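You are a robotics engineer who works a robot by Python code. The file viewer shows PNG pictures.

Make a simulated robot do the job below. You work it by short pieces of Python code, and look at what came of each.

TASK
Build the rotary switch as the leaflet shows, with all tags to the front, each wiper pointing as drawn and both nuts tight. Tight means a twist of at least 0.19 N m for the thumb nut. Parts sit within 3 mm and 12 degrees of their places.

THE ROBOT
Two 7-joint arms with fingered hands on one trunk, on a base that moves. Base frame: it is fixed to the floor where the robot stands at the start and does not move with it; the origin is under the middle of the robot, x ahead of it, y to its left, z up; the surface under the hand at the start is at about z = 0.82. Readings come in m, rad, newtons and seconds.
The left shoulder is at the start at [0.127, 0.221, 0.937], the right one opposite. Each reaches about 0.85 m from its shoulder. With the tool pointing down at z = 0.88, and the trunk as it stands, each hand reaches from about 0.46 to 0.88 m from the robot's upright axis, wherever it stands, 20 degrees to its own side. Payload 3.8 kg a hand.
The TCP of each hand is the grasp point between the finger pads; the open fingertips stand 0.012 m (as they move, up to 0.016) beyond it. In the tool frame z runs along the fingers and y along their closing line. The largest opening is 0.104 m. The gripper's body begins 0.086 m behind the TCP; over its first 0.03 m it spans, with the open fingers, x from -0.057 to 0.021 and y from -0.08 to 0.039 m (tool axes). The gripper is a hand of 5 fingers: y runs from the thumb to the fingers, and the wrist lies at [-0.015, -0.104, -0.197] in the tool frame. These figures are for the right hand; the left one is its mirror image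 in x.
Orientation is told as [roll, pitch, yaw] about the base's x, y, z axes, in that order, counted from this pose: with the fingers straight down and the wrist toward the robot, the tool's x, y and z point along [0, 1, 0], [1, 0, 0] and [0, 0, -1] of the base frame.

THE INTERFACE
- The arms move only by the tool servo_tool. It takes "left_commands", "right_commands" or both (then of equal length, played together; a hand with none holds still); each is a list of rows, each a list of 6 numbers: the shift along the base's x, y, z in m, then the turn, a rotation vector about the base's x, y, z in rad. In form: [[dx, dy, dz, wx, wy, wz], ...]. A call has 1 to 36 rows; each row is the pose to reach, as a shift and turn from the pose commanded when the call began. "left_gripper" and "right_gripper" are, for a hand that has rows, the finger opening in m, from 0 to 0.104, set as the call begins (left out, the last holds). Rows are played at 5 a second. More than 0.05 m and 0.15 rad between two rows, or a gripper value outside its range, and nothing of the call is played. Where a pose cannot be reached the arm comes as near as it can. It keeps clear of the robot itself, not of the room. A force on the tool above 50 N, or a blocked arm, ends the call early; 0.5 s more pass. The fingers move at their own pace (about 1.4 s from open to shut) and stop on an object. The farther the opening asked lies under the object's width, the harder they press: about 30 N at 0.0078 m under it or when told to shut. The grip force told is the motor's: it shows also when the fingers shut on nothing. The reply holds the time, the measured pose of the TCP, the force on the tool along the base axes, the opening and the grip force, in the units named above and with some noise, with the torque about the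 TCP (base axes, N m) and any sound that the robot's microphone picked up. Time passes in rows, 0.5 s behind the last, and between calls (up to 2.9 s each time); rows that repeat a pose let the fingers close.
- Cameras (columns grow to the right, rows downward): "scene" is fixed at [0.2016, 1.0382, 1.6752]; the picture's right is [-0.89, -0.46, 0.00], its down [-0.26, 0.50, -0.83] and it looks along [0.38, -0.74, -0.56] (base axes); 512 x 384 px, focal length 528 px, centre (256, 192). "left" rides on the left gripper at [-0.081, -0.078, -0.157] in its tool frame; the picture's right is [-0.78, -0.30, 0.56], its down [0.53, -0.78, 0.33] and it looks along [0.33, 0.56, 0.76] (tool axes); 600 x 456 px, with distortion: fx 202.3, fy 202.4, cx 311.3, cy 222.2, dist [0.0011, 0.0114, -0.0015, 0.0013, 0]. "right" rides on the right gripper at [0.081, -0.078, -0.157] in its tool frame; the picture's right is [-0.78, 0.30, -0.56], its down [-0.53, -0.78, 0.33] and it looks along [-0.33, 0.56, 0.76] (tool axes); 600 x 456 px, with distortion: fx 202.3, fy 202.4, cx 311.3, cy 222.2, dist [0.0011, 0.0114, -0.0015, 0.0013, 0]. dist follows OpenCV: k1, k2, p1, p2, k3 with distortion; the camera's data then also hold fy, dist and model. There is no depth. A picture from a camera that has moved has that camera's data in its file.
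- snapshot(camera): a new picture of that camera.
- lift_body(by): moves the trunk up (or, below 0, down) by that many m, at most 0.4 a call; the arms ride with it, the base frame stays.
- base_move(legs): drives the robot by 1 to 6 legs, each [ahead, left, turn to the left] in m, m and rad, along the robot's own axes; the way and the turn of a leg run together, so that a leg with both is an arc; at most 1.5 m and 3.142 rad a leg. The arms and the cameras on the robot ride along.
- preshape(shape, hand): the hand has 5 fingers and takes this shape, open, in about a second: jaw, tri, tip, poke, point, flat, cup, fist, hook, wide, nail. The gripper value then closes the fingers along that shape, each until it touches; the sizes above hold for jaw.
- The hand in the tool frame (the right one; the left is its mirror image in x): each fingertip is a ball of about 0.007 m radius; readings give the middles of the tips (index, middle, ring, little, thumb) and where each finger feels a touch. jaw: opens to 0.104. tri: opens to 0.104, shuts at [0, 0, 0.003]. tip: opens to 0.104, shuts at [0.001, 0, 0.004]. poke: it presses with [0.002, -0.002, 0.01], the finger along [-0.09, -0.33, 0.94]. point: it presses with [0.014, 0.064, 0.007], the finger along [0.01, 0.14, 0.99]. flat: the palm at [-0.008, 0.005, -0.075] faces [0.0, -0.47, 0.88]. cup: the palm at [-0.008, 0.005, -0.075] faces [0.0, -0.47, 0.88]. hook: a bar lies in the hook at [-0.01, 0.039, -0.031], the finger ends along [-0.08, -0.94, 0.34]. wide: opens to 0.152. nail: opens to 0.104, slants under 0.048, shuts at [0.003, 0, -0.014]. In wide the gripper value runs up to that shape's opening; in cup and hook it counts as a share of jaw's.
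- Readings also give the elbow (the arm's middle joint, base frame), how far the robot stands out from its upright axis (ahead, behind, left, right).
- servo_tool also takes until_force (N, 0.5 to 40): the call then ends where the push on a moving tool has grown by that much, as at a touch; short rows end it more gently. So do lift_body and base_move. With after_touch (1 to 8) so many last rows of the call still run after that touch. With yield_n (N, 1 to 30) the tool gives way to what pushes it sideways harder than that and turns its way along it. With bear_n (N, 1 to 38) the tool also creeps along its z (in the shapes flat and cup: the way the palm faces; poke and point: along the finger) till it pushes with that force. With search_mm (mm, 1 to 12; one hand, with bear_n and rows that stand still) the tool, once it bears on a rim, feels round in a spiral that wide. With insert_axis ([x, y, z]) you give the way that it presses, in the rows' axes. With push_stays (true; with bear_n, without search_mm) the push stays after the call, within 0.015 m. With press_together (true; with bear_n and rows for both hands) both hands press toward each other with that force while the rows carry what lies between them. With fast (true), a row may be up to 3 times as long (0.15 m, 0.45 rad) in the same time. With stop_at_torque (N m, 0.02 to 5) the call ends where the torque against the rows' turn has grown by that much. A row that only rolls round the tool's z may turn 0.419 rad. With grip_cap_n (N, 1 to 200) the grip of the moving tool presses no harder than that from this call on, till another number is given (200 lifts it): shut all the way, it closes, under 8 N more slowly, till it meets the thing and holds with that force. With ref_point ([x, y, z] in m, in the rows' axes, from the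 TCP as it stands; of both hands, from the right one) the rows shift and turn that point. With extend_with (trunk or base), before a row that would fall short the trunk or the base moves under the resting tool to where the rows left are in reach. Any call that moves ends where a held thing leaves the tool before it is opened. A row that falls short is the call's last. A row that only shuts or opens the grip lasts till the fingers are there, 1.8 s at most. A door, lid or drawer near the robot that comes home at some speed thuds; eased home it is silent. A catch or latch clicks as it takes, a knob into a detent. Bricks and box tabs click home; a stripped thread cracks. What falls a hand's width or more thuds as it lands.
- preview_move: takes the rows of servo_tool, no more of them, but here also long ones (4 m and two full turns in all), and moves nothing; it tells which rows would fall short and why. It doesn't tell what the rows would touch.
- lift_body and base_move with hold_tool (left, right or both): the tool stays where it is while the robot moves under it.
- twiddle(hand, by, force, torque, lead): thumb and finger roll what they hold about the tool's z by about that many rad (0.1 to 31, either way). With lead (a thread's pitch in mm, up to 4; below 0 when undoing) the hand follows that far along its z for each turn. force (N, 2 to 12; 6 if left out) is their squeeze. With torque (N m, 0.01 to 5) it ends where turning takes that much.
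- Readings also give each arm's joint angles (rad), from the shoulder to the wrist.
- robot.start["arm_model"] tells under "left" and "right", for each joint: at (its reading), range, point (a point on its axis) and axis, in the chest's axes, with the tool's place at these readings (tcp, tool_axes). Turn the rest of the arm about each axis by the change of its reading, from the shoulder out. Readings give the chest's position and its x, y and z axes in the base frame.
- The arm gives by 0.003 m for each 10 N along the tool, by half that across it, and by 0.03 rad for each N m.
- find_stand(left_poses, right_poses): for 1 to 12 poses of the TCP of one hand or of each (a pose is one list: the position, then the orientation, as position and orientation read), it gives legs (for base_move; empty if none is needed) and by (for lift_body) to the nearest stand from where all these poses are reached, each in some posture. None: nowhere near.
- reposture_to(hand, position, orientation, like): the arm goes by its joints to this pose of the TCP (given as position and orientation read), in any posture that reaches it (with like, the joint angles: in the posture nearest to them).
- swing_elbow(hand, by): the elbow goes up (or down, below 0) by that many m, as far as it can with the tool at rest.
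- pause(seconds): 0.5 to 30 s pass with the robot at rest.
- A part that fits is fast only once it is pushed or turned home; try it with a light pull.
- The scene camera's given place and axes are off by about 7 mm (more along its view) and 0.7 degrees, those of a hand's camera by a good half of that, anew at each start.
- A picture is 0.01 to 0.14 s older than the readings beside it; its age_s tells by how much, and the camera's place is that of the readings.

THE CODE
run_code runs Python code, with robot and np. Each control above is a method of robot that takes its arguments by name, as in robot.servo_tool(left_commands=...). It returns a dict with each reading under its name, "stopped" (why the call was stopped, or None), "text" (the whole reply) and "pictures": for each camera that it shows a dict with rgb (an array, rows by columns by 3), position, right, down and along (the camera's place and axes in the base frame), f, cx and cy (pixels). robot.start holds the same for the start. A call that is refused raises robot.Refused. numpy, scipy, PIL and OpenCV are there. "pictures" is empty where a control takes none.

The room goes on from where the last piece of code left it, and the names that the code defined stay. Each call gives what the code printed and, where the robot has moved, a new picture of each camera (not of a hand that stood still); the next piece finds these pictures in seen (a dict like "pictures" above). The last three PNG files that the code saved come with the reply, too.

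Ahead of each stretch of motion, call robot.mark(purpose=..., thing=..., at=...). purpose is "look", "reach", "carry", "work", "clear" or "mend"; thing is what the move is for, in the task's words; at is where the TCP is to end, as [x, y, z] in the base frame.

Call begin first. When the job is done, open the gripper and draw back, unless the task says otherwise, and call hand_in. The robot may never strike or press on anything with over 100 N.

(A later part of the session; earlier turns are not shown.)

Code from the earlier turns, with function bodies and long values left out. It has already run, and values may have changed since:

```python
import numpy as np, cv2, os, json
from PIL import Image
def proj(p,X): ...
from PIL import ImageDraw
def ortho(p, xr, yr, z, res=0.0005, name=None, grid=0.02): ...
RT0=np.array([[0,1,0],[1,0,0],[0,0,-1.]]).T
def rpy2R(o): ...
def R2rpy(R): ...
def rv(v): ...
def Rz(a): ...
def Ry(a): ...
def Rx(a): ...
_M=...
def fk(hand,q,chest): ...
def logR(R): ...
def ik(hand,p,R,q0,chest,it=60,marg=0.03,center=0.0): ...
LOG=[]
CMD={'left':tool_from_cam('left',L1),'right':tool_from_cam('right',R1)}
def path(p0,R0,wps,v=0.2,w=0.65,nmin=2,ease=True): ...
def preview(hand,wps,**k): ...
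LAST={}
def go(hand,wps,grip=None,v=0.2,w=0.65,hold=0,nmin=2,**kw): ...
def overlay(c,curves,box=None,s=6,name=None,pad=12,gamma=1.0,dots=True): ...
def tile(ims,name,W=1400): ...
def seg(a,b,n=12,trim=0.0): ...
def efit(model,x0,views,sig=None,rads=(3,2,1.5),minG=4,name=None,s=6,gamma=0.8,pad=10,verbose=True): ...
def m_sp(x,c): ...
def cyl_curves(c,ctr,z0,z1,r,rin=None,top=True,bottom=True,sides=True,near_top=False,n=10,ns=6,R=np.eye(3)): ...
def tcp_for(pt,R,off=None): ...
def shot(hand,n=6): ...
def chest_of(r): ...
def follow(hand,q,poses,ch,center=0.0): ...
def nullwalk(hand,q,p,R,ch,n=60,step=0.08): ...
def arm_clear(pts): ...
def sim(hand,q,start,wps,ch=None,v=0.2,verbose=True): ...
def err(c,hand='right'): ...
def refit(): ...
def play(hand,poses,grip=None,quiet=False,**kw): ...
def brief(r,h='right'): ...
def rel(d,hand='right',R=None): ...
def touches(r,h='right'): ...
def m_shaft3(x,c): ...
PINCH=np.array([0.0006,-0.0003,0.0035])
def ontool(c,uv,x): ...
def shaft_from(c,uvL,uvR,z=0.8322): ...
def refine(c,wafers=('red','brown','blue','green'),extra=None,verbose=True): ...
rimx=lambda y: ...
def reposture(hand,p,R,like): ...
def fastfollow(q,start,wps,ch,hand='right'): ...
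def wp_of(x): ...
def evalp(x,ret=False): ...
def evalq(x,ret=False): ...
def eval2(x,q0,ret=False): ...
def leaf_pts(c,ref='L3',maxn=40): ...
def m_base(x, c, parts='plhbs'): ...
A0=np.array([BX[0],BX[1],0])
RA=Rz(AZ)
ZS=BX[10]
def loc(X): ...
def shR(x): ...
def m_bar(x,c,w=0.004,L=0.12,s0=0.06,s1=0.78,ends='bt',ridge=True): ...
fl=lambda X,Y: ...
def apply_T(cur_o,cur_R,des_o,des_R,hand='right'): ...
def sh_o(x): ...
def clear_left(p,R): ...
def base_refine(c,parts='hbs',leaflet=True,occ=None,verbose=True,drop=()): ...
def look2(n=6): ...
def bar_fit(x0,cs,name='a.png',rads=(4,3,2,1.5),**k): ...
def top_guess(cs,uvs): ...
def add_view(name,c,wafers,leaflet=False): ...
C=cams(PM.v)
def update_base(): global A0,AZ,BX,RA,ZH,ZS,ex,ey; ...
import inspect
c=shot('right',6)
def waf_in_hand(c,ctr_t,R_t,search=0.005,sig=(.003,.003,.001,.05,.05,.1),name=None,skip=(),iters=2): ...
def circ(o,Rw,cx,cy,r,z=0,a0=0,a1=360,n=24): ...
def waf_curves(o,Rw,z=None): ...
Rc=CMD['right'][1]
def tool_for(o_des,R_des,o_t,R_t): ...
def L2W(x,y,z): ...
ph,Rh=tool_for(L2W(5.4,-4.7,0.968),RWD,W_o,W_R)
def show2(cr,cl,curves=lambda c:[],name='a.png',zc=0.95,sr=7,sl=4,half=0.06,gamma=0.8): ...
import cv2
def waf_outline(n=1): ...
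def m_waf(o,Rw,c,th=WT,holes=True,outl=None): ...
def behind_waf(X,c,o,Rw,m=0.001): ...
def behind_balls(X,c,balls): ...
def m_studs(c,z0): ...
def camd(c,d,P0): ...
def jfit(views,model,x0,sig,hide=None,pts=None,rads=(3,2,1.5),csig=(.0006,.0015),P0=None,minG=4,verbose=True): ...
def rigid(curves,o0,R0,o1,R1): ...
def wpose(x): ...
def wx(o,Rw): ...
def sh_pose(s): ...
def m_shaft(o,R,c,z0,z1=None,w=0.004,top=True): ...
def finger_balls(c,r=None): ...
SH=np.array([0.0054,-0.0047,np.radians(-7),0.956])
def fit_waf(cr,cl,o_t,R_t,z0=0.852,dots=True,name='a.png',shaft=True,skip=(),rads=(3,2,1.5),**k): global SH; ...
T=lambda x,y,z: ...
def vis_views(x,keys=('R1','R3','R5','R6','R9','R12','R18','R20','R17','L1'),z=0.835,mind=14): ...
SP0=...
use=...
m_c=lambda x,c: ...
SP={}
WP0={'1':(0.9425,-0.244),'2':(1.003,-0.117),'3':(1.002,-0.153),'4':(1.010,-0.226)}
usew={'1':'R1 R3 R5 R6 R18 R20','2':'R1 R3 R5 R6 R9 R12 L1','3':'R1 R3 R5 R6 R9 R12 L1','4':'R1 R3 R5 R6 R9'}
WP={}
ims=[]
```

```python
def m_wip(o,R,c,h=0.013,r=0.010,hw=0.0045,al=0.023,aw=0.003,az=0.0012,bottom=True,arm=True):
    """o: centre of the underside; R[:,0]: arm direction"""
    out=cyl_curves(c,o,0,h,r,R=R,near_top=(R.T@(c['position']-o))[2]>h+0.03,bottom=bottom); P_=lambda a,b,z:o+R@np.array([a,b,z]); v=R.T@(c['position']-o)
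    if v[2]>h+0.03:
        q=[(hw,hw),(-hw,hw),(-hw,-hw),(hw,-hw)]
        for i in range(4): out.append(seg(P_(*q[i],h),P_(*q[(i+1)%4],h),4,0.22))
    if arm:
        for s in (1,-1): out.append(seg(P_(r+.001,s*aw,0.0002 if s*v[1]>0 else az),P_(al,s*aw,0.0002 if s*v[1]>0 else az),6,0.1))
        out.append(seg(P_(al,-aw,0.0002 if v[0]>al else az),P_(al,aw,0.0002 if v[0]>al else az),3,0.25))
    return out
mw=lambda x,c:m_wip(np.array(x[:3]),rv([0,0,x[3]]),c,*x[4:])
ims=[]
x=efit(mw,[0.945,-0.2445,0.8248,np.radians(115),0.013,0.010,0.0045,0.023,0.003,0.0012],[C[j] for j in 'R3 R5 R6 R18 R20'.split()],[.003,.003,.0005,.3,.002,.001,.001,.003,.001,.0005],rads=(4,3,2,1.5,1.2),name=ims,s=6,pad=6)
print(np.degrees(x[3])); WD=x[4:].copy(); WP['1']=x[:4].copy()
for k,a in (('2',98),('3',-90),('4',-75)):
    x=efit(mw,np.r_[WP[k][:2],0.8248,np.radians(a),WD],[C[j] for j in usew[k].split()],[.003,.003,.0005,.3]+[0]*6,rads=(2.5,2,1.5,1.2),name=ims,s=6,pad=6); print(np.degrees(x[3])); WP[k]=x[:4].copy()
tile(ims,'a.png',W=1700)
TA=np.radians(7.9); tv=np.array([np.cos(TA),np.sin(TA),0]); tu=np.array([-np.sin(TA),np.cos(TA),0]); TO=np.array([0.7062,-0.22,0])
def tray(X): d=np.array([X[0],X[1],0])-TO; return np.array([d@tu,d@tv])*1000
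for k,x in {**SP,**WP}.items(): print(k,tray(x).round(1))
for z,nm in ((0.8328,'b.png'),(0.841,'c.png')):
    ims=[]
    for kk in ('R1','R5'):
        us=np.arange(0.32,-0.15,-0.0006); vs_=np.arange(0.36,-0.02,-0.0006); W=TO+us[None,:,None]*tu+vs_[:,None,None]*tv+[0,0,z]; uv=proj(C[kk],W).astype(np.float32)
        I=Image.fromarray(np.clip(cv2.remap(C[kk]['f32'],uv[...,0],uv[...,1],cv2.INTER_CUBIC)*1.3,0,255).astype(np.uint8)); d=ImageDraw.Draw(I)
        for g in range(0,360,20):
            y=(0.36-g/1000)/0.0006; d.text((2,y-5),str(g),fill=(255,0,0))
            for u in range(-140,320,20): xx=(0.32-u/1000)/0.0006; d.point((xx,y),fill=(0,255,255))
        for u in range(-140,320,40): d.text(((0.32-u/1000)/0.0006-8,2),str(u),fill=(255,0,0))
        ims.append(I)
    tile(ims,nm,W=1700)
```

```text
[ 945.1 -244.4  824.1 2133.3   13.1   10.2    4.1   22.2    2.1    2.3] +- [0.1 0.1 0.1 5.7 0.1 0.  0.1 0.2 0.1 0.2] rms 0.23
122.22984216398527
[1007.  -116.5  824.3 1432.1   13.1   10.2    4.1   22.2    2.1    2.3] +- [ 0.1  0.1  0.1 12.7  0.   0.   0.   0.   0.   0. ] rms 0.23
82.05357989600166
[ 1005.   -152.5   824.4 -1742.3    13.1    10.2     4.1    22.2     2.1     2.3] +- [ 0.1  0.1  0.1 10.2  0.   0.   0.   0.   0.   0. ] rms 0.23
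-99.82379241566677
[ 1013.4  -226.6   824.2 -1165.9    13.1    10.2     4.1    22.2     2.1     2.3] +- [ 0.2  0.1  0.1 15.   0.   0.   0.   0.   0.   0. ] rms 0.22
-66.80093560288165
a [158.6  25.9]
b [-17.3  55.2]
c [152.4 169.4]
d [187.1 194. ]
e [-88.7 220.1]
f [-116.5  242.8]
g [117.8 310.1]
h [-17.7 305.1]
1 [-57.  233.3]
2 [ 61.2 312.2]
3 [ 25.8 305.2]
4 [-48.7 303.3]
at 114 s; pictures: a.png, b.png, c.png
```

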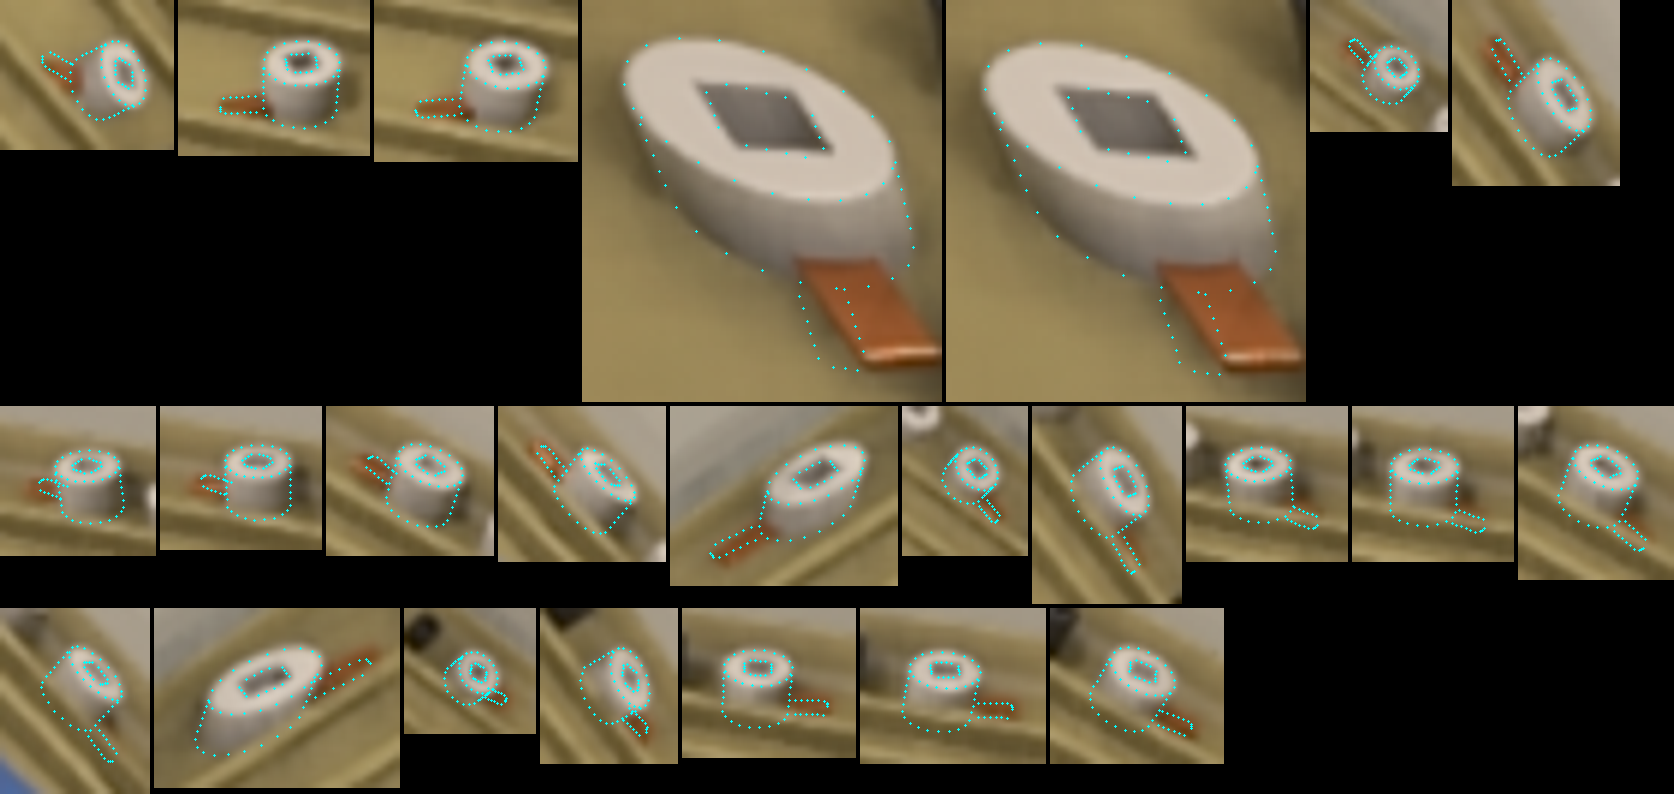

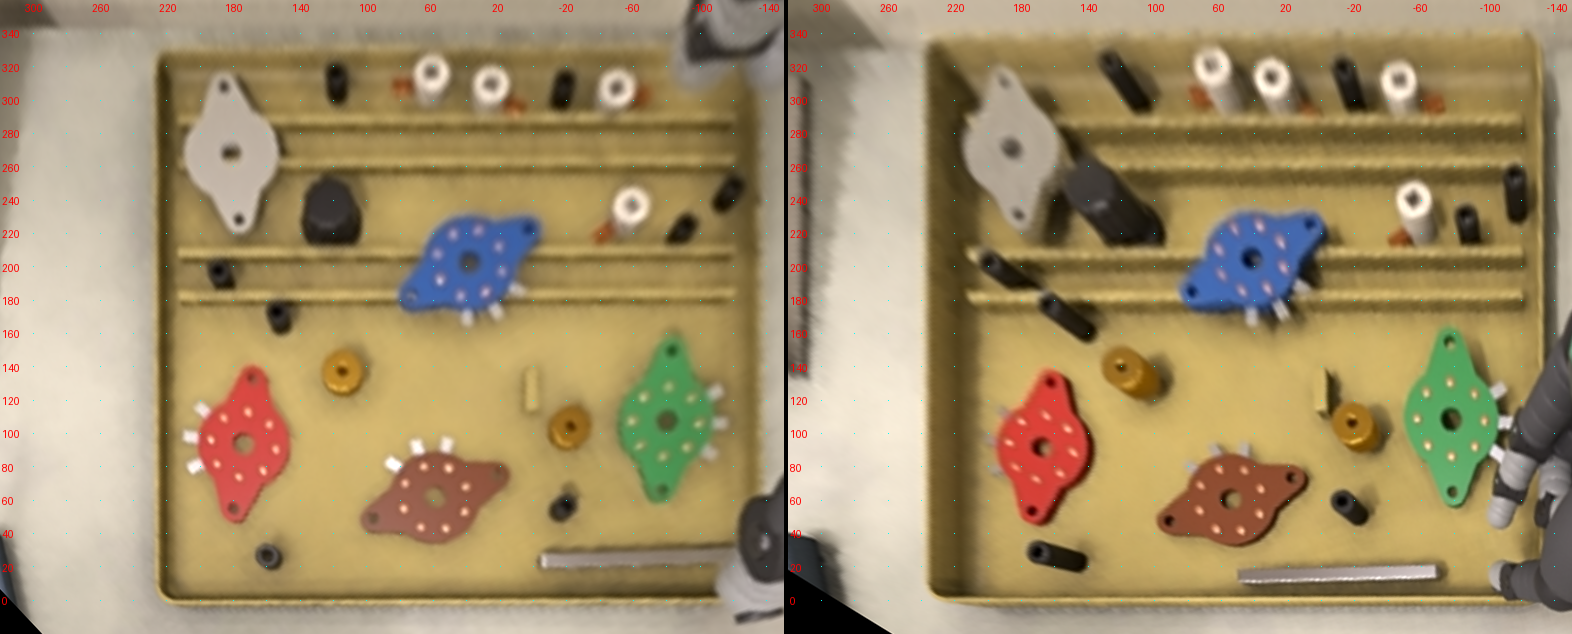

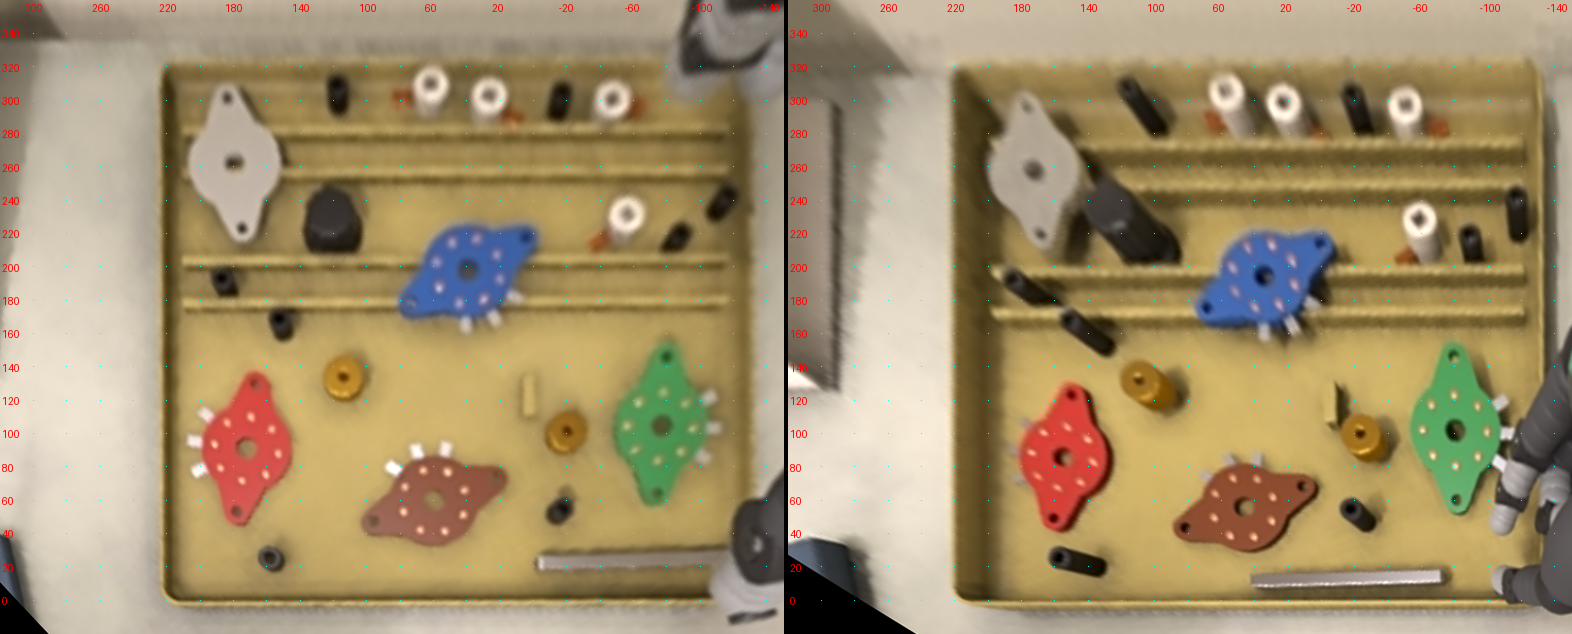

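```python
FL=0.8250
def qnow(): return np.array(LAST['r']['right_joint angles'])
def grasp_pose(xy,yaw,h,a=0,pitch=0):
    R=Rz(yaw)@Ry(pitch)@Rx(a)@RT0; return tcp_for([xy[0],xy[1],FL+h],R),R
def up(P,d): return (P[0]+np.array([0,0,d]),P[1])
G=grasp_pose(SP['a'],98,0.0115); p,R=CMD['right']
wps=[(p+[0,0,0.043],R),(np.array([0.665,0.07,0.972]),Rz(12)@R),(np.array([0.70,-0.03,0.915]),Rz(25)@R),up(G,0.04)]
sim('right',qnow(),CMD['right'],wps+[G]); preview('right',wps+[G])
print(PINCH,G[0])
```

```text
[0.637 0.15  0.977] q [ 2.41  0.46 -1.3   1.72  1.81 -1.33  0.34] elbow [ 0.59 -0.25  1.05] clear 0.096 limit 0.55 err 0.0001
    [0.665 0.07  0.972] q [ 2.3   0.67 -1.22  1.75  1.96 -1.4  -0.04] elbow [ 0.59 -0.31  1.01] clear 0.092 limit 0.57 err 0.0000
    [ 0.7   -0.03   0.915] q [ 2.11  0.92 -1.17  1.77  2.08 -1.48 -0.52] elbow [ 0.56 -0.37  0.96] clear 0.077 limit 0.53 err 0.0000
    [ 0.711 -0.059  0.88 ] q [ 2.03  1.01 -1.18  1.78  2.09 -1.47 -0.67] elbow [ 0.55 -0.39  0.95] clear 0.060 limit 0.53 err 0.0001
    [ 0.711 -0.059  0.84 ] q [ 1.96  1.04 -1.21  1.83  2.06 -1.39 -0.71] elbow [ 0.54 -0.4   0.93] clear 0.047 limit 0.55 err 0.0001
11 rows: every row is in reach
[ 0.0006 -0.0003  0.0035] [ 0.7106 -0.0589  0.84  ]
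at 114 s; pictures: scene
```

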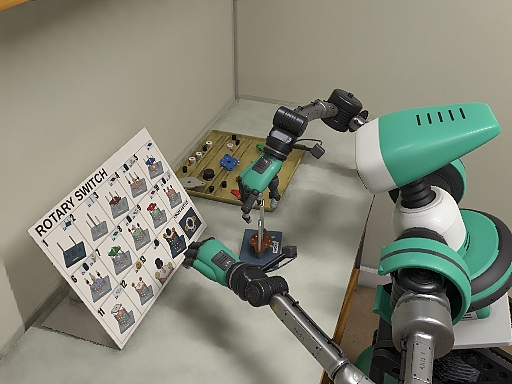

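```python
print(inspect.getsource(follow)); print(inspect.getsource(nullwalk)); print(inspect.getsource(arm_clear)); print(_M['right'][5]); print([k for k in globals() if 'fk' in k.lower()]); print(qnow(),LAST['r']['right_elbow'])
for r_ in LOG[-8:]: print(r_['t'],r_['right_joint angles'],r_['right_elbow'],r_['chest position'])
```

```text
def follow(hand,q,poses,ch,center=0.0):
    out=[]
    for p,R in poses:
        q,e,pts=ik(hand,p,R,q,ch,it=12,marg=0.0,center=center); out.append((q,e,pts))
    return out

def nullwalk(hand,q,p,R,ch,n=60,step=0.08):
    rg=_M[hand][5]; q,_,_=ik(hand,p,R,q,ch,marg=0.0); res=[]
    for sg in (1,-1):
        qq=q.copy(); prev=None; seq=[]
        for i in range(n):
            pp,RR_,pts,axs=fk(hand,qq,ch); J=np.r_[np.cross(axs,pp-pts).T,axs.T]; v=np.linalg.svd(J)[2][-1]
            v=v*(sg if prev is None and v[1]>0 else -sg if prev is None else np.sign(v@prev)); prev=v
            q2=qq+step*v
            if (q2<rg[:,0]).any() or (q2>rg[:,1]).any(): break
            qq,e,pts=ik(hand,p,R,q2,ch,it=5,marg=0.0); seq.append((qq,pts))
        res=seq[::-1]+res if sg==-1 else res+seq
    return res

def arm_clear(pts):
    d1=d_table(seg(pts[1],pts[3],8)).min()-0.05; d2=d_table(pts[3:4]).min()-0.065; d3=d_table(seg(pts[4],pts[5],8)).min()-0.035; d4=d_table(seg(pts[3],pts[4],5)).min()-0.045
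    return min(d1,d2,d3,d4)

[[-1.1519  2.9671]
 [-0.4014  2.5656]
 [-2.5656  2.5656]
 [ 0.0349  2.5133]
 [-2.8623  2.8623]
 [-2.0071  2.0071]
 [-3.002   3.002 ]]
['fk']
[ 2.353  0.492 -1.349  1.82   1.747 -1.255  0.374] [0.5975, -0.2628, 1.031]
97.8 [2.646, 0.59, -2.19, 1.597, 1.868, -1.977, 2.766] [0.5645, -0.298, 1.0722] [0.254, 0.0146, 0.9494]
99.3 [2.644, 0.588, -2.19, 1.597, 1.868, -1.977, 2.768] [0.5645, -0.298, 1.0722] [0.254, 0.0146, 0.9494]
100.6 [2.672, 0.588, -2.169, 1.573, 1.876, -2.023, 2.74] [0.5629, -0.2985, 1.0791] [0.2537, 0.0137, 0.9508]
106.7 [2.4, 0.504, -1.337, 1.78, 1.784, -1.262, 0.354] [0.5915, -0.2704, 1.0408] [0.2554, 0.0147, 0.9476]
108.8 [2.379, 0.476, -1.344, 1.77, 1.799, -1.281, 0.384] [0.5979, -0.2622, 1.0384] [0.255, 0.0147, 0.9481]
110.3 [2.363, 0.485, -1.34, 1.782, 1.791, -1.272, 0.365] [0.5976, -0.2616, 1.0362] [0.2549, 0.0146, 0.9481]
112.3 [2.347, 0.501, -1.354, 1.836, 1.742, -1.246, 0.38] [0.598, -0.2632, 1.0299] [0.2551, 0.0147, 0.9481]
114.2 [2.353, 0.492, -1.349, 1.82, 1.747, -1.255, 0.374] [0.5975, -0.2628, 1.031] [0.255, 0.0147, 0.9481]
at 114 s; pictures: none, as the robot has not moved
```

```python
q0=np.array(LOG[-6]['right_joint angles']); ch=chest_of(LOG[-6]); st=(np.array([0.7598,-0.1529,0.8457]),Rc)
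w0=[(np.array([0.755,-0.125,0.90]),Rz(20)@Rc),(np.array([0.715,-0.03,0.985]),Rz(85)@Rc),(np.array([0.665,0.08,0.985]),Rz(150)@Rc),(ph+[0,0,0.012],Rh),(ph,Rh)]
ps=path(*st,w0,v=0.15,w=0.6); print(len(ps))
for ce in (0,0.001,0.002,0.004,0.008):
    o_=follow('right',q0,ps,ch,center=ce); print(ce,o_[-1][0].round(2),o_[-1][2][3].round(3))
G=grasp_pose(SP['a'],98,0.0115)
for qq,pts in nullwalk('right',np.array([1.96,1.04,-1.21,1.83,2.06,-1.39,-0.71]),*G,chest_of(LOG[-1]))[::4]: print(qq.round(2),pts[3].round(3),round(arm_clear(pts),3))
```

```text
28
0 [ 2.55  0.52 -1.52  1.78  1.91 -1.13  0.31] [ 0.574 -0.274  1.076]
0.001 [ 2.55  0.52 -1.52  1.78  1.91 -1.13  0.31] [ 0.574 -0.274  1.076]
0.002 [ 2.55  0.52 -1.52  1.78  1.91 -1.13  0.31] [ 0.574 -0.274  1.076]
0.004 [ 2.55  0.52 -1.52  1.78  1.91 -1.13  0.31] [ 0.574 -0.274  1.076]
0.008 [ 2.55  0.52 -1.52  1.78  1.91 -1.13  0.31] [ 0.574 -0.274  1.076]
[ 1.32  0.53 -0.27  1.83  1.52 -1.98 -0.58] [ 0.568 -0.297  0.792] -0.065
[ 1.4   0.7  -0.43  1.83  1.66 -1.82 -0.58] [ 0.564 -0.335  0.821] -0.065
[ 1.51  0.84 -0.62  1.83  1.79 -1.68 -0.6 ] [ 0.558 -0.364  0.853] -0.034
[ 1.65  0.94 -0.82  1.83  1.89 -1.56 -0.64] [ 0.551 -0.383  0.885] -0.002
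[ 1.82  1.01 -1.04  1.83  1.99 -1.46 -0.68] [ 0.545 -0.395  0.914] 0.027
[ 2.05  1.06 -1.33  1.83  2.1  -1.36 -0.73] [ 0.537 -0.403  0.947] 0.06
[ 2.24  1.07 -1.55  1.83  2.18 -1.28 -0.78] [ 0.531 -0.406  0.971] 0.084
[ 2.43  1.06 -1.78  1.83  2.27 -1.22 -0.83] [ 0.525 -0.406  0.995] 0.096
[ 2.62  1.03 -2.    1.83  2.38 -1.16 -0.89] [ 0.518 -0.403  1.02 ] 0.104
[ 2.78  0.98 -2.22  1.83  2.49 -1.09 -0.97] [ 0.511 -0.396  1.047] 0.109
[ 2.93  0.9  -2.41  1.83  2.64 -1.04 -1.08] [ 0.502 -0.385  1.076] 0.112
at 114 s; pictures: none, as the robot has not moved
```

```python
def best_q(P,qref=None,minclear=0.085,ch=None,verbose=False):
    ch=chest_of(LOG[-1]) if ch is None else ch; rg=_M['right'][5]; qn=qnow() if qref is None else qref; best=None
    for seed in (qn,np.array([2.5,0.8,-1.7,1.6,2.0,-1.3,0.0])):
        q,e,pts=ik('right',*P,seed,ch,it=100,marg=0.02)
        if e>0.002: continue
        for qq,pts in nullwalk('right',q,*P,ch)+[(q,pts)]:
            mg=np.minimum(qq-rg[:,0],rg[:,1]-qq).min(); cl_=arm_clear(pts)
            sc=min(cl_,0.1)*10+min(mg,0.35)*1.5-0.05*np.abs(qq-qn).max()
            if best is None or sc>best[0]: best=(sc,qq,cl_,mg,pts[3])
        if best: break
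    if best is None: return None
    if verbose: print('q',best[1].round(2),'clear %.3f margin %.2f'%best[2:4],'elbow',best[4].round(2))
    return best[1]
def jpath(q0,q1,n=8):
    ch=chest_of(LOG[-1])
    for t in np.linspace(0,1,n):
        p,R,pts,_=fk('right',q0+t*(q1-q0),ch); print('  ',p.round(3),np.degrees(R2rpy(R)).round(0),round(arm_clear(pts),3))
def repos(P,q):
    r=robot.reposture_to(hand='right',position=[float(v) for v in P[0]],orientation=[float(v) for v in R2rpy(P[1])],like=[float(v) for v in q])
    LOG.append({k:v for k,v in r.items() if k!='pictures'}); LAST['r']=r; CMD['right']=P; LAST['p']=np.array(r['right_position']); LAST['R']=rpy2R(r['right_orientation']); brief(r,'right'); return r
H=up(G,0.04); qh=best_q(H,verbose=True)
p,R=CMD['right']; q1,_=sim('right',qnow(),CMD['right'],[(p+[0,0,0.046],R),(p+[0.01,-0.03,0.052],Rz(5)@R)])
jpath(q1,qh)
```

```text
q [ 2.52  1.03 -1.79  1.78  2.34 -1.28 -0.81] clear 0.101 margin 0.44 elbow [ 0.52 -0.4   1.01]
    [0.637 0.15  0.98 ] q [ 2.42  0.45 -1.3   1.72  1.82 -1.34  0.34] elbow [ 0.59 -0.25  1.05] clear 0.096 limit 0.55 err 0.0001
    [0.647 0.12  0.986] q [ 2.38  0.53 -1.26  1.72  1.88 -1.37  0.18] elbow [ 0.59 -0.27  1.04] clear 0.098 limit 0.56 err 0.0000
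   [0.647 0.12  0.986] [-0.  1. 75.] 0.098
   [0.663 0.094 0.969] [-1.  3. 79.] 0.099
   [0.677 0.067 0.953] [-2.  4. 82.] 0.099
   [0.688 0.04  0.938] [-2.  5. 86.] 0.1
   [0.697 0.014 0.923] [-1.  5. 89.] 0.1
   [ 0.703 -0.012  0.908] [-1.  4. 92.] 0.101
   [ 0.708 -0.036  0.894] [-0.  3. 95.] 0.101
   [ 0.711 -0.059  0.88 ] [-0. -0. 98.] 0.101
at 114 s; pictures: none, as the robot has not moved
```

```python
robot.mark(purpose='clear',thing='brown wafer',at=[0.66,0.09,0.98])
p,R=CMD['right']
r=go('right',[(p+[0,0,0.044],R),(np.array([0.66,0.09,0.982]),Rz(9)@R)],v=0.15)
robot.mark(purpose='reach',thing='spacer',at=G[0].round(4).tolist())
r=repos(H,qh)
r=robot.preshape(shape='tip',hand='right'); LAST['r']=r; LOG.append({k:v for k,v in r.items() if k!='pictures'}); print(r['t'],r['right_fingertips'],r['right_width'])
c=shot('right',6); cr=refine(c,('red','blue','green')); err(cr)
def fit_sp(c,xy,name='a.png',z0=0.8246,h=0.0153,r=0.0067,**k):
    return efit(lambda x,c:cyl_curves(c,[x[0],x[1],0],x[2],x[2]+x[3],x[4],**k),[xy[0],xy[1],z0,h,r],[c],[.003,.003,0,0,.0002],rads=(3,2,1.5,1.2),name=name,s=10,pad=25)
x=fit_sp(cr,SP['a'])
```

```text
t 115.8 p [659.6  90.1 980.3] cmd [660.  90. 982.] F [-0.1, 0.3, 0.6] T [0.0, 0.04, -0.02] w 0.0643 g 0.1 elb [ 0.59 -0.3   1.02]
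    idx [ 0.4 38.5 -2.1] thumb [  0.5 -40.8  -2.6] touch None
t 117.3 p [711.6 -59.4 879.6] cmd [710.6 -58.9 880. ] F [0.5, 0.3, -0.2] T [-0.01, -0.03, 0.04] w 0.0643 g 0.1 elb [ 0.53 -0.4   1.  ]
    idx [ 0.4 38.5 -2.1] thumb [  0.5 -40.8  -2.6] touch None
118.2 [[0.0005, 0.0571, 0.0031], [-0.0095, -0.0036, -0.0482], [-0.0245, -0.0071, -0.0549], [-0.0358, -0.0081, -0.0621], [0.0007, -0.0587, 0.0029]] 0.0967
refine: no landmarks
pose err mm [0.5 0.1 0.4] deg [ 0.17 -0.08  0.18]
[709.9 -59.5 824.6  15.3   6.8] +- [0.1 0.1 0.  0.  0.1] rms 0.11
at 119 s; pictures: scene, right, a.png
```

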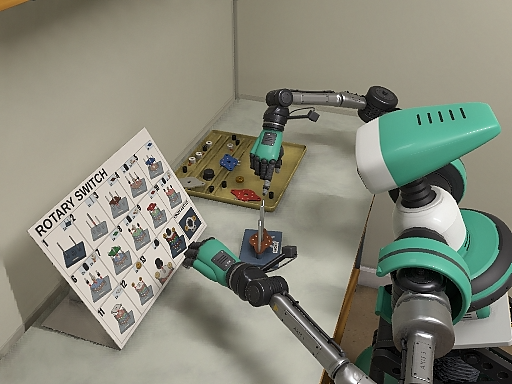

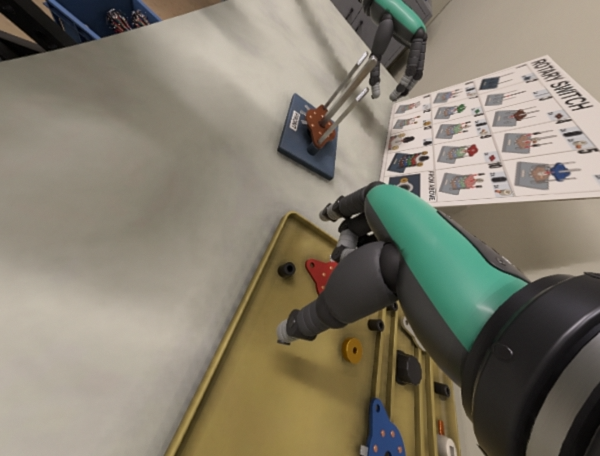

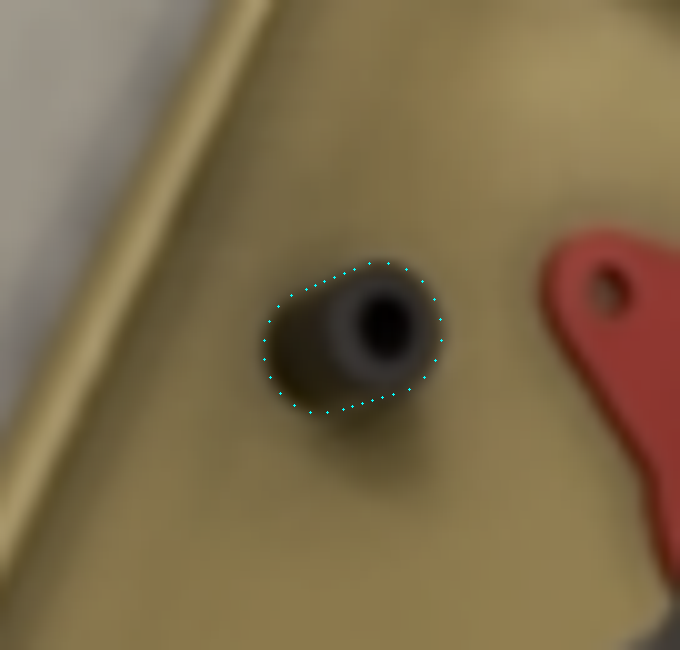

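```python
G=grasp_pose([0.7097,-0.0595],98,0.0110)
ps=[up(G,d) for d in (0.036,0.030,0.022,0.013,0.005,0.0)]
r=play('right',ps,grip=0.026)
c=shot('right',4); err(c)
p,R=c['tool']; x=fit_sp(c,[0.7099,-0.0595]); print('in tool',((R.T@(np.array([x[0],x[1],0.8246+0.0153])-p))*1000).round(1))
```

```text
t 122.7 p [708.7 -59.7 838.5] cmd [710.3 -59.1 839.5] F [0.0, 0.7, -1.6] T [-0.01, 0.03, -0.02] w 0.0287 g 1.8 elb [ 0.53 -0.41  0.98]
    idx [ 0.3 22.   4.2] thumb [ -0.5 -22.    3.1] touch None
pose err mm [0.1 0.7 0.1] deg [ 0.12 -0.06  0.11]
[710.4 -58.1 824.6  15.3   6.8] +- [0.1 0.2 0.  0.  0.1] rms 0.14
in tool [-0.1  0.3 -0.3]
at 123 s; pictures: scene, right, a.png
```

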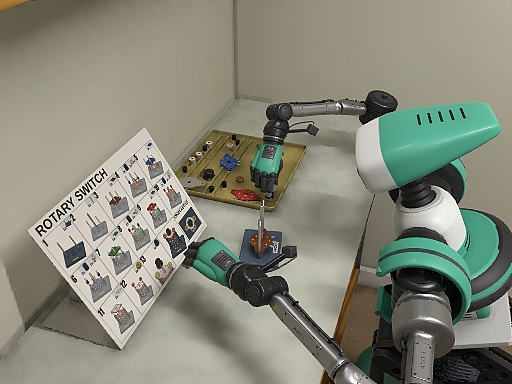

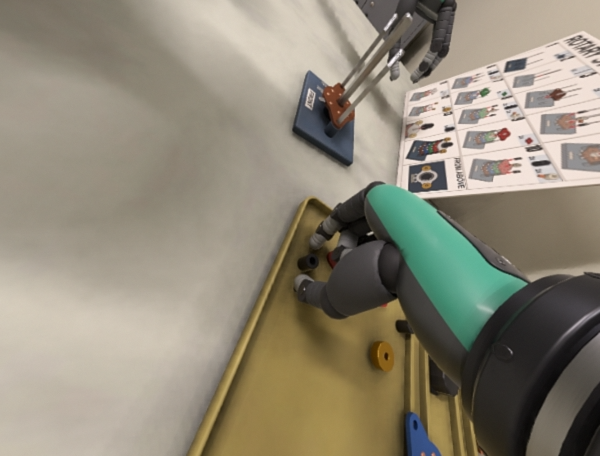

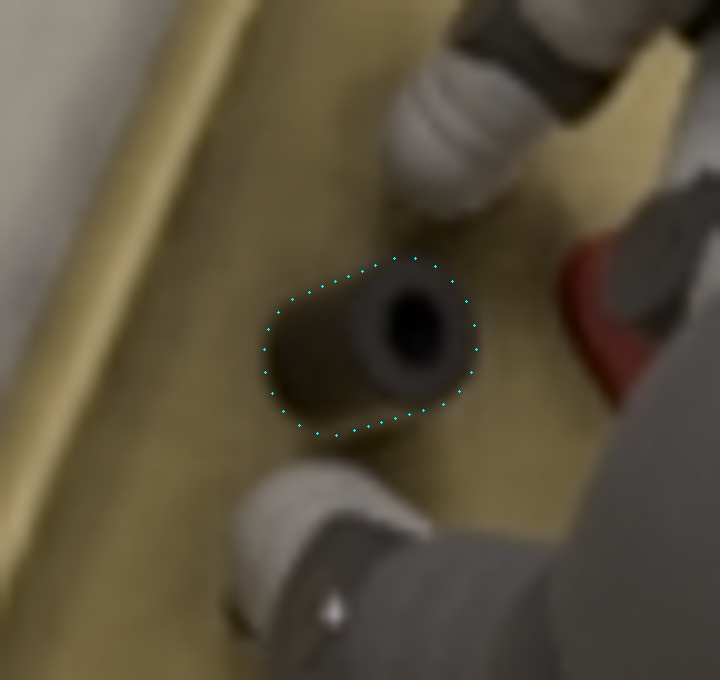

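```python
r=play('right',[CMD['right']],grip=0.0,grip_cap_n=8)
```

```text
t 124.0 p [708.8 -59.6 838.7] cmd [710.3 -59.1 839.5] F [0.13, 0.07, 0.16] T [-0.01, 0.03, -0.02] w 0.0101 g 6.7 elb [ 0.53 -0.41  0.98]
    idx [ 1.3 11.9  3.8] thumb [  0.  -11.8   3.1] touch [[-0.0006, 0.0067, 0.0039], None, None, None, [0.0003, -0.0064, 0.0029]]
at 124 s; pictures: scene, right
```

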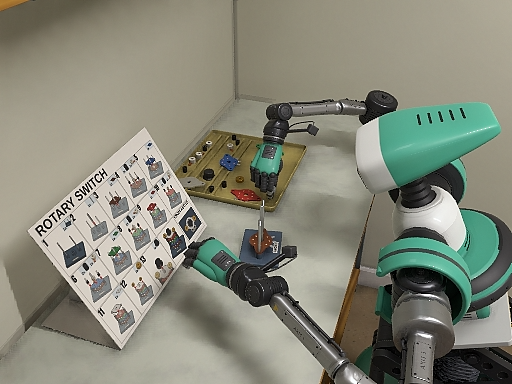

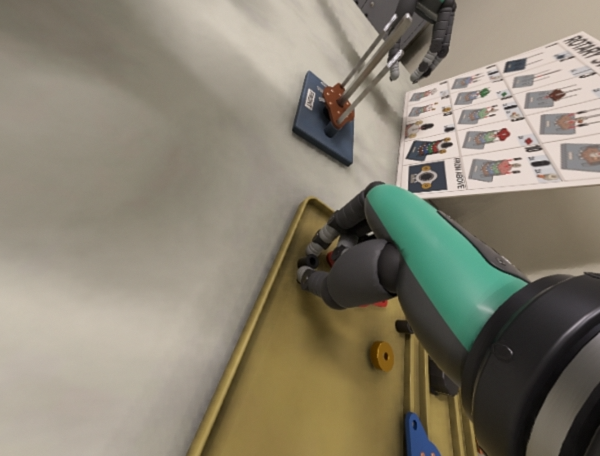

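```python
HELD={'o':np.array([0.0002,0.0002,0.0148]),'R':CMD['right'][1].T@Rz(98)}   # held part's frame in the tool (z = its axis)
def Tp(x,y,z,yaw): return tool_for(L2W(x,y,z),Rz(yaw),HELD['o'],HELD['R'])
def carry_wps(P1,side,ztr=0.972,lift=0.03):
    p,R=CMD['right']; p1,R1=P1; w=logR(R1@R.T); zt=ztr+(P1[0][2]-(P1[0]+P1[1]@HELD['o'])[2])
    d=(p1-p)[:2]; L=np.linalg.norm(d); e=d/L; f=lambda s,z,k:(np.r_[p[:2]+e*s,z],rv(w*k)@R)
    s2=L-(0.135 if side>0 else 0.09 if side==0 else 0.06)
    return [(p+[0,0,0.008],R),(p+[0,0,lift],R),f(0.25*s2,0.5*(p[2]+lift+zt),0.2),f(s2,zt,0.75),f(L-0.012,zt,1.0),up(P1,0.4*(zt-p1[2])),P1]
P1=Tp(0,40,ZS+0.005,65); wps=carry_wps(P1,1)
q,res=sim('right',qnow(),CMD['right'],wps)
robot.mark(purpose='carry',thing='spacer',at=P1[0].round(4).tolist())
r=go('right',wps,v=0.2)
cr,cl=look2(); err(cr)
def sp_curves(o,R,c,h=0.0153,r=0.0067): return cyl_curves(c,o,0,h,r,R=R,n=9)
p,R=cr['tool']
show2(cr,cl,lambda c:sp_curves(p+R@HELD['o'],R@HELD['R'],c)+m_studs(c,0.9),sr=8,sl=5)
```

```text
[ 0.71  -0.059  0.847] q [ 2.35  1.06 -1.67  1.82  2.24 -1.26 -0.8 ] elbow [ 0.53 -0.41  0.99] clear 0.093 limit 0.61 err 0.0000
    [ 0.71  -0.059  0.869] q [ 2.38  1.04 -1.65  1.8   2.26 -1.3  -0.78] elbow [ 0.53 -0.4   0.99] clear 0.094 limit 0.58 err 0.0001
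    [ 0.7   -0.029  0.928] q [ 2.5   0.96 -1.62  1.78  2.26 -1.31 -0.55] elbow [ 0.54 -0.39  1.02] clear 0.097 limit 0.47 err 0.0000
    [0.668 0.061 0.987] q [ 2.69  0.73 -1.64  1.78  2.15 -1.19  0.01] elbow [ 0.54 -0.34  1.08] clear 0.105 limit 0.28 err 0.0000
    [0.626 0.177 0.987] q [ 2.78  0.39 -1.68  1.69  2.07 -1.08  0.39] elbow [ 0.54 -0.24  1.13] clear 0.112 limit 0.19 err 0.0000
    [0.622 0.188 0.974] q [ 2.77  0.36 -1.69  1.7   2.05 -1.04  0.42] elbow [ 0.55 -0.24  1.13] clear 0.114 limit 0.19 err 0.0001
    [0.622 0.188 0.965] q [ 2.76  0.37 -1.7   1.72  2.03 -1.03  0.43] elbow [ 0.55 -0.24  1.13] clear 0.114 limit 0.20 err 0.0000
t 126.8 p [624.5 186.9 966.8] cmd [622.5 187.8 964.9] F [-0.1, -0.3, -0.3] T [0.0, -0.01, 0.0] w 0.0077 g 3.7 elb [ 0.57 -0.24  1.1 ]
    idx [ 0.8 12.4  4.4] thumb [  1.1 -11.4   3.4] touch [[0.0006, 0.0069, 0.0037], None, None, None, [0.0005, -0.0061, 0.0025]]
refine n 15 [ 0.6 -1.  -1.6  0.2  1.8 -1.5] rms 0.08
refine n 29 [ 1.5 -0.6  0.5  0.1  0.1 -1.5] rms 0.07
pose err mm [ 2.4 -0.8  1.9] deg [-0.17  0.23  0.11]
at 127 s; pictures: scene, right, a.png
```

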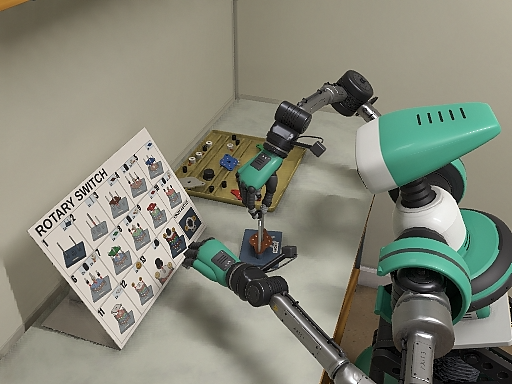

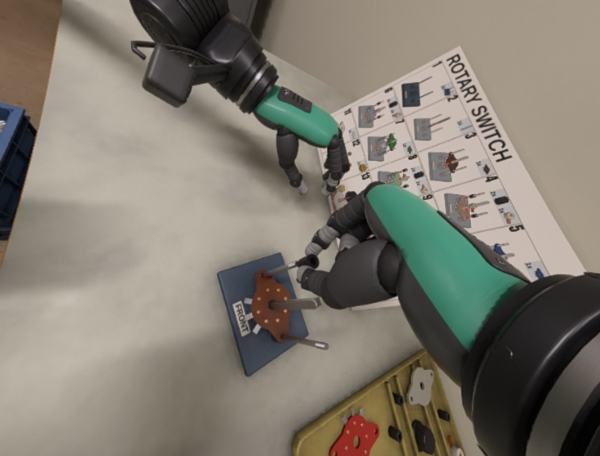

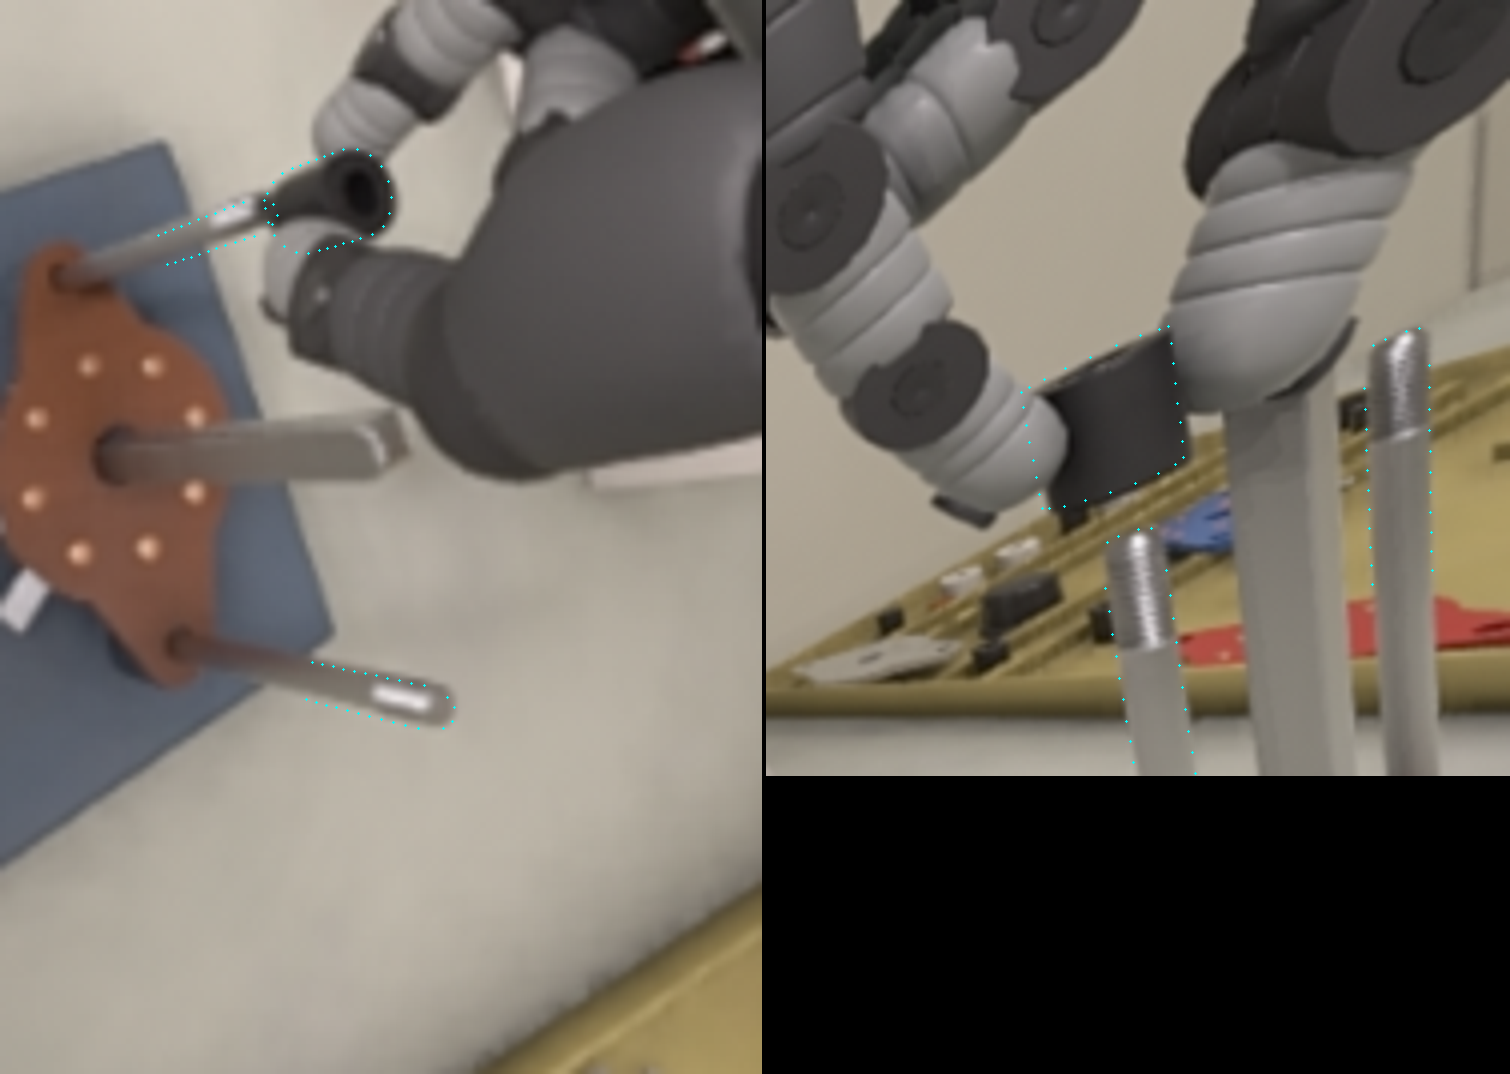

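```python
def tip_balls(c,r=None):
    r=LAST['r'] if r is None else r; p,R=c['tool']; T_=np.array(r['right_fingertips']); B=[]
    for t,d,rr0 in ((T_[0],np.array([0,.75,-.66]),.0075),(T_[4],np.array([0,-.5,-.86]),.008)):
        for k,rr in ((0,0),(.006,.0003),(.012,.0008),(.02,.001),(.028,.0015)): B.append((p+R@(t+k*d),rr0+rr))
    for t in ((0,-.033,-.035),(0,-.033,-.05),(0,-.03,-.065),(0,-.025,-.08)): B.append((p+R@np.array(t),.0135))
    return B
def ppose(x): return A0+RA@np.array([x[0],x[1],0])+[0,0,x[2]],RA@rv([x[3],x[4],0])@rv([0,0,x[5]])
def px_(o,R):
    l=RA.T@(o-A0); Q=RA.T@R; n=Q[:,2]; t=np.array([-n[1],n[0],0]); return np.r_[l,t[:2],logR(rv(t).T@Q)[2]]
def cyl_balls(o,R,h,r): return [(o+R[:,2]*z,r*1.08) for z in np.linspace(min(r*.5,h/2),max(h-r*.5,h/2),3)]
def fit_held(cr,cl,curves,h,r,z0=0.89,shaft=False,turn=0,name='a.png',rads=(4,3,2,1.5),sig=(.002,.002,.002,.06,.06),**k):
    global SH
    p,R=cr['tool']; x0=np.r_[px_(p+R@HELD['o'],R@HELD['R']),SH]; balls=tip_balls(cr)
    def model(x,c,xr,_):
        out=[('s',q) for q in m_studs(c,z0)]
        out+=[('w',q) for q in rigid(curves(*ppose(xr),c),*ppose(xr),*ppose(x))]
        if shaft: out+=[('h',q) for q in rigid(m_shaft(*sh_pose(xr[6:]),c,z0+0.003),*sh_pose(xr[6:]),*sh_pose(x[6:]))]
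        return out
    def hide(x,c,tag,cv_):
        hh=behind_balls(cv_,c,[(b,rr) for b,rr in balls if tag!='w' or np.linalg.norm(b-c['position'])<np.linalg.norm(ppose(x)[0]+ppose(x)[1][:,2]*h*.7-c['position'])+0.003])
        if tag!='w': hh|=behind_balls(cv_,c,cyl_balls(*ppose(x),h,r))
        return hh
    x,vs=jfit([cr,cl],model,x0,list(sig)+[turn]+([.003,.003,.1,.0003] if shaft else [0]*4),hide=hide,rads=rads,verbose=False,**k)
    SH=x[6:].copy(); o,Rw=ppose(x)
    print('part mm',(x[:3]*1000).round(1),'tilt/turn deg',np.degrees(x[3:6]).round(1),('shaft top %s turn %.1f z %.4f'%((SH[:2]*1000).round(1),np.degrees(SH[2]),SH[3])) if shaft else '')
    show2(*vs,lambda c:[q[~hide(x,c,t,q)] for t,q in model(x,c,x,c) if (~hide(x,c,t,q)).any()],name=name,sr=8,sl=5)
    p,R=vs[0]['tool']; print('in tool',(R.T@(o-p)*1000).round(1)); err(vs[0])
    return o,Rw,vs
def adopt(o,Rw,vs):
    p,R=vs[0]['tool']; HELD['o']=R.T@(o-p); HELD['R']=R.T@Rw; CMD['right']=(p.copy(),R.copy())
o,Rw,vs=fit_held(cr,cl,sp_curves,0.0153,0.0067)
```

```text
part mm [  2.   36.5 951.6] tilt/turn deg [-2.9  0.2 44.5] 
in tool [-0.7 -0.2 14.5]
pose err mm [ 2.5 -1.8  1.3] deg [-0.23  0.2   0.14]
at 127 s; pictures: a.png
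```

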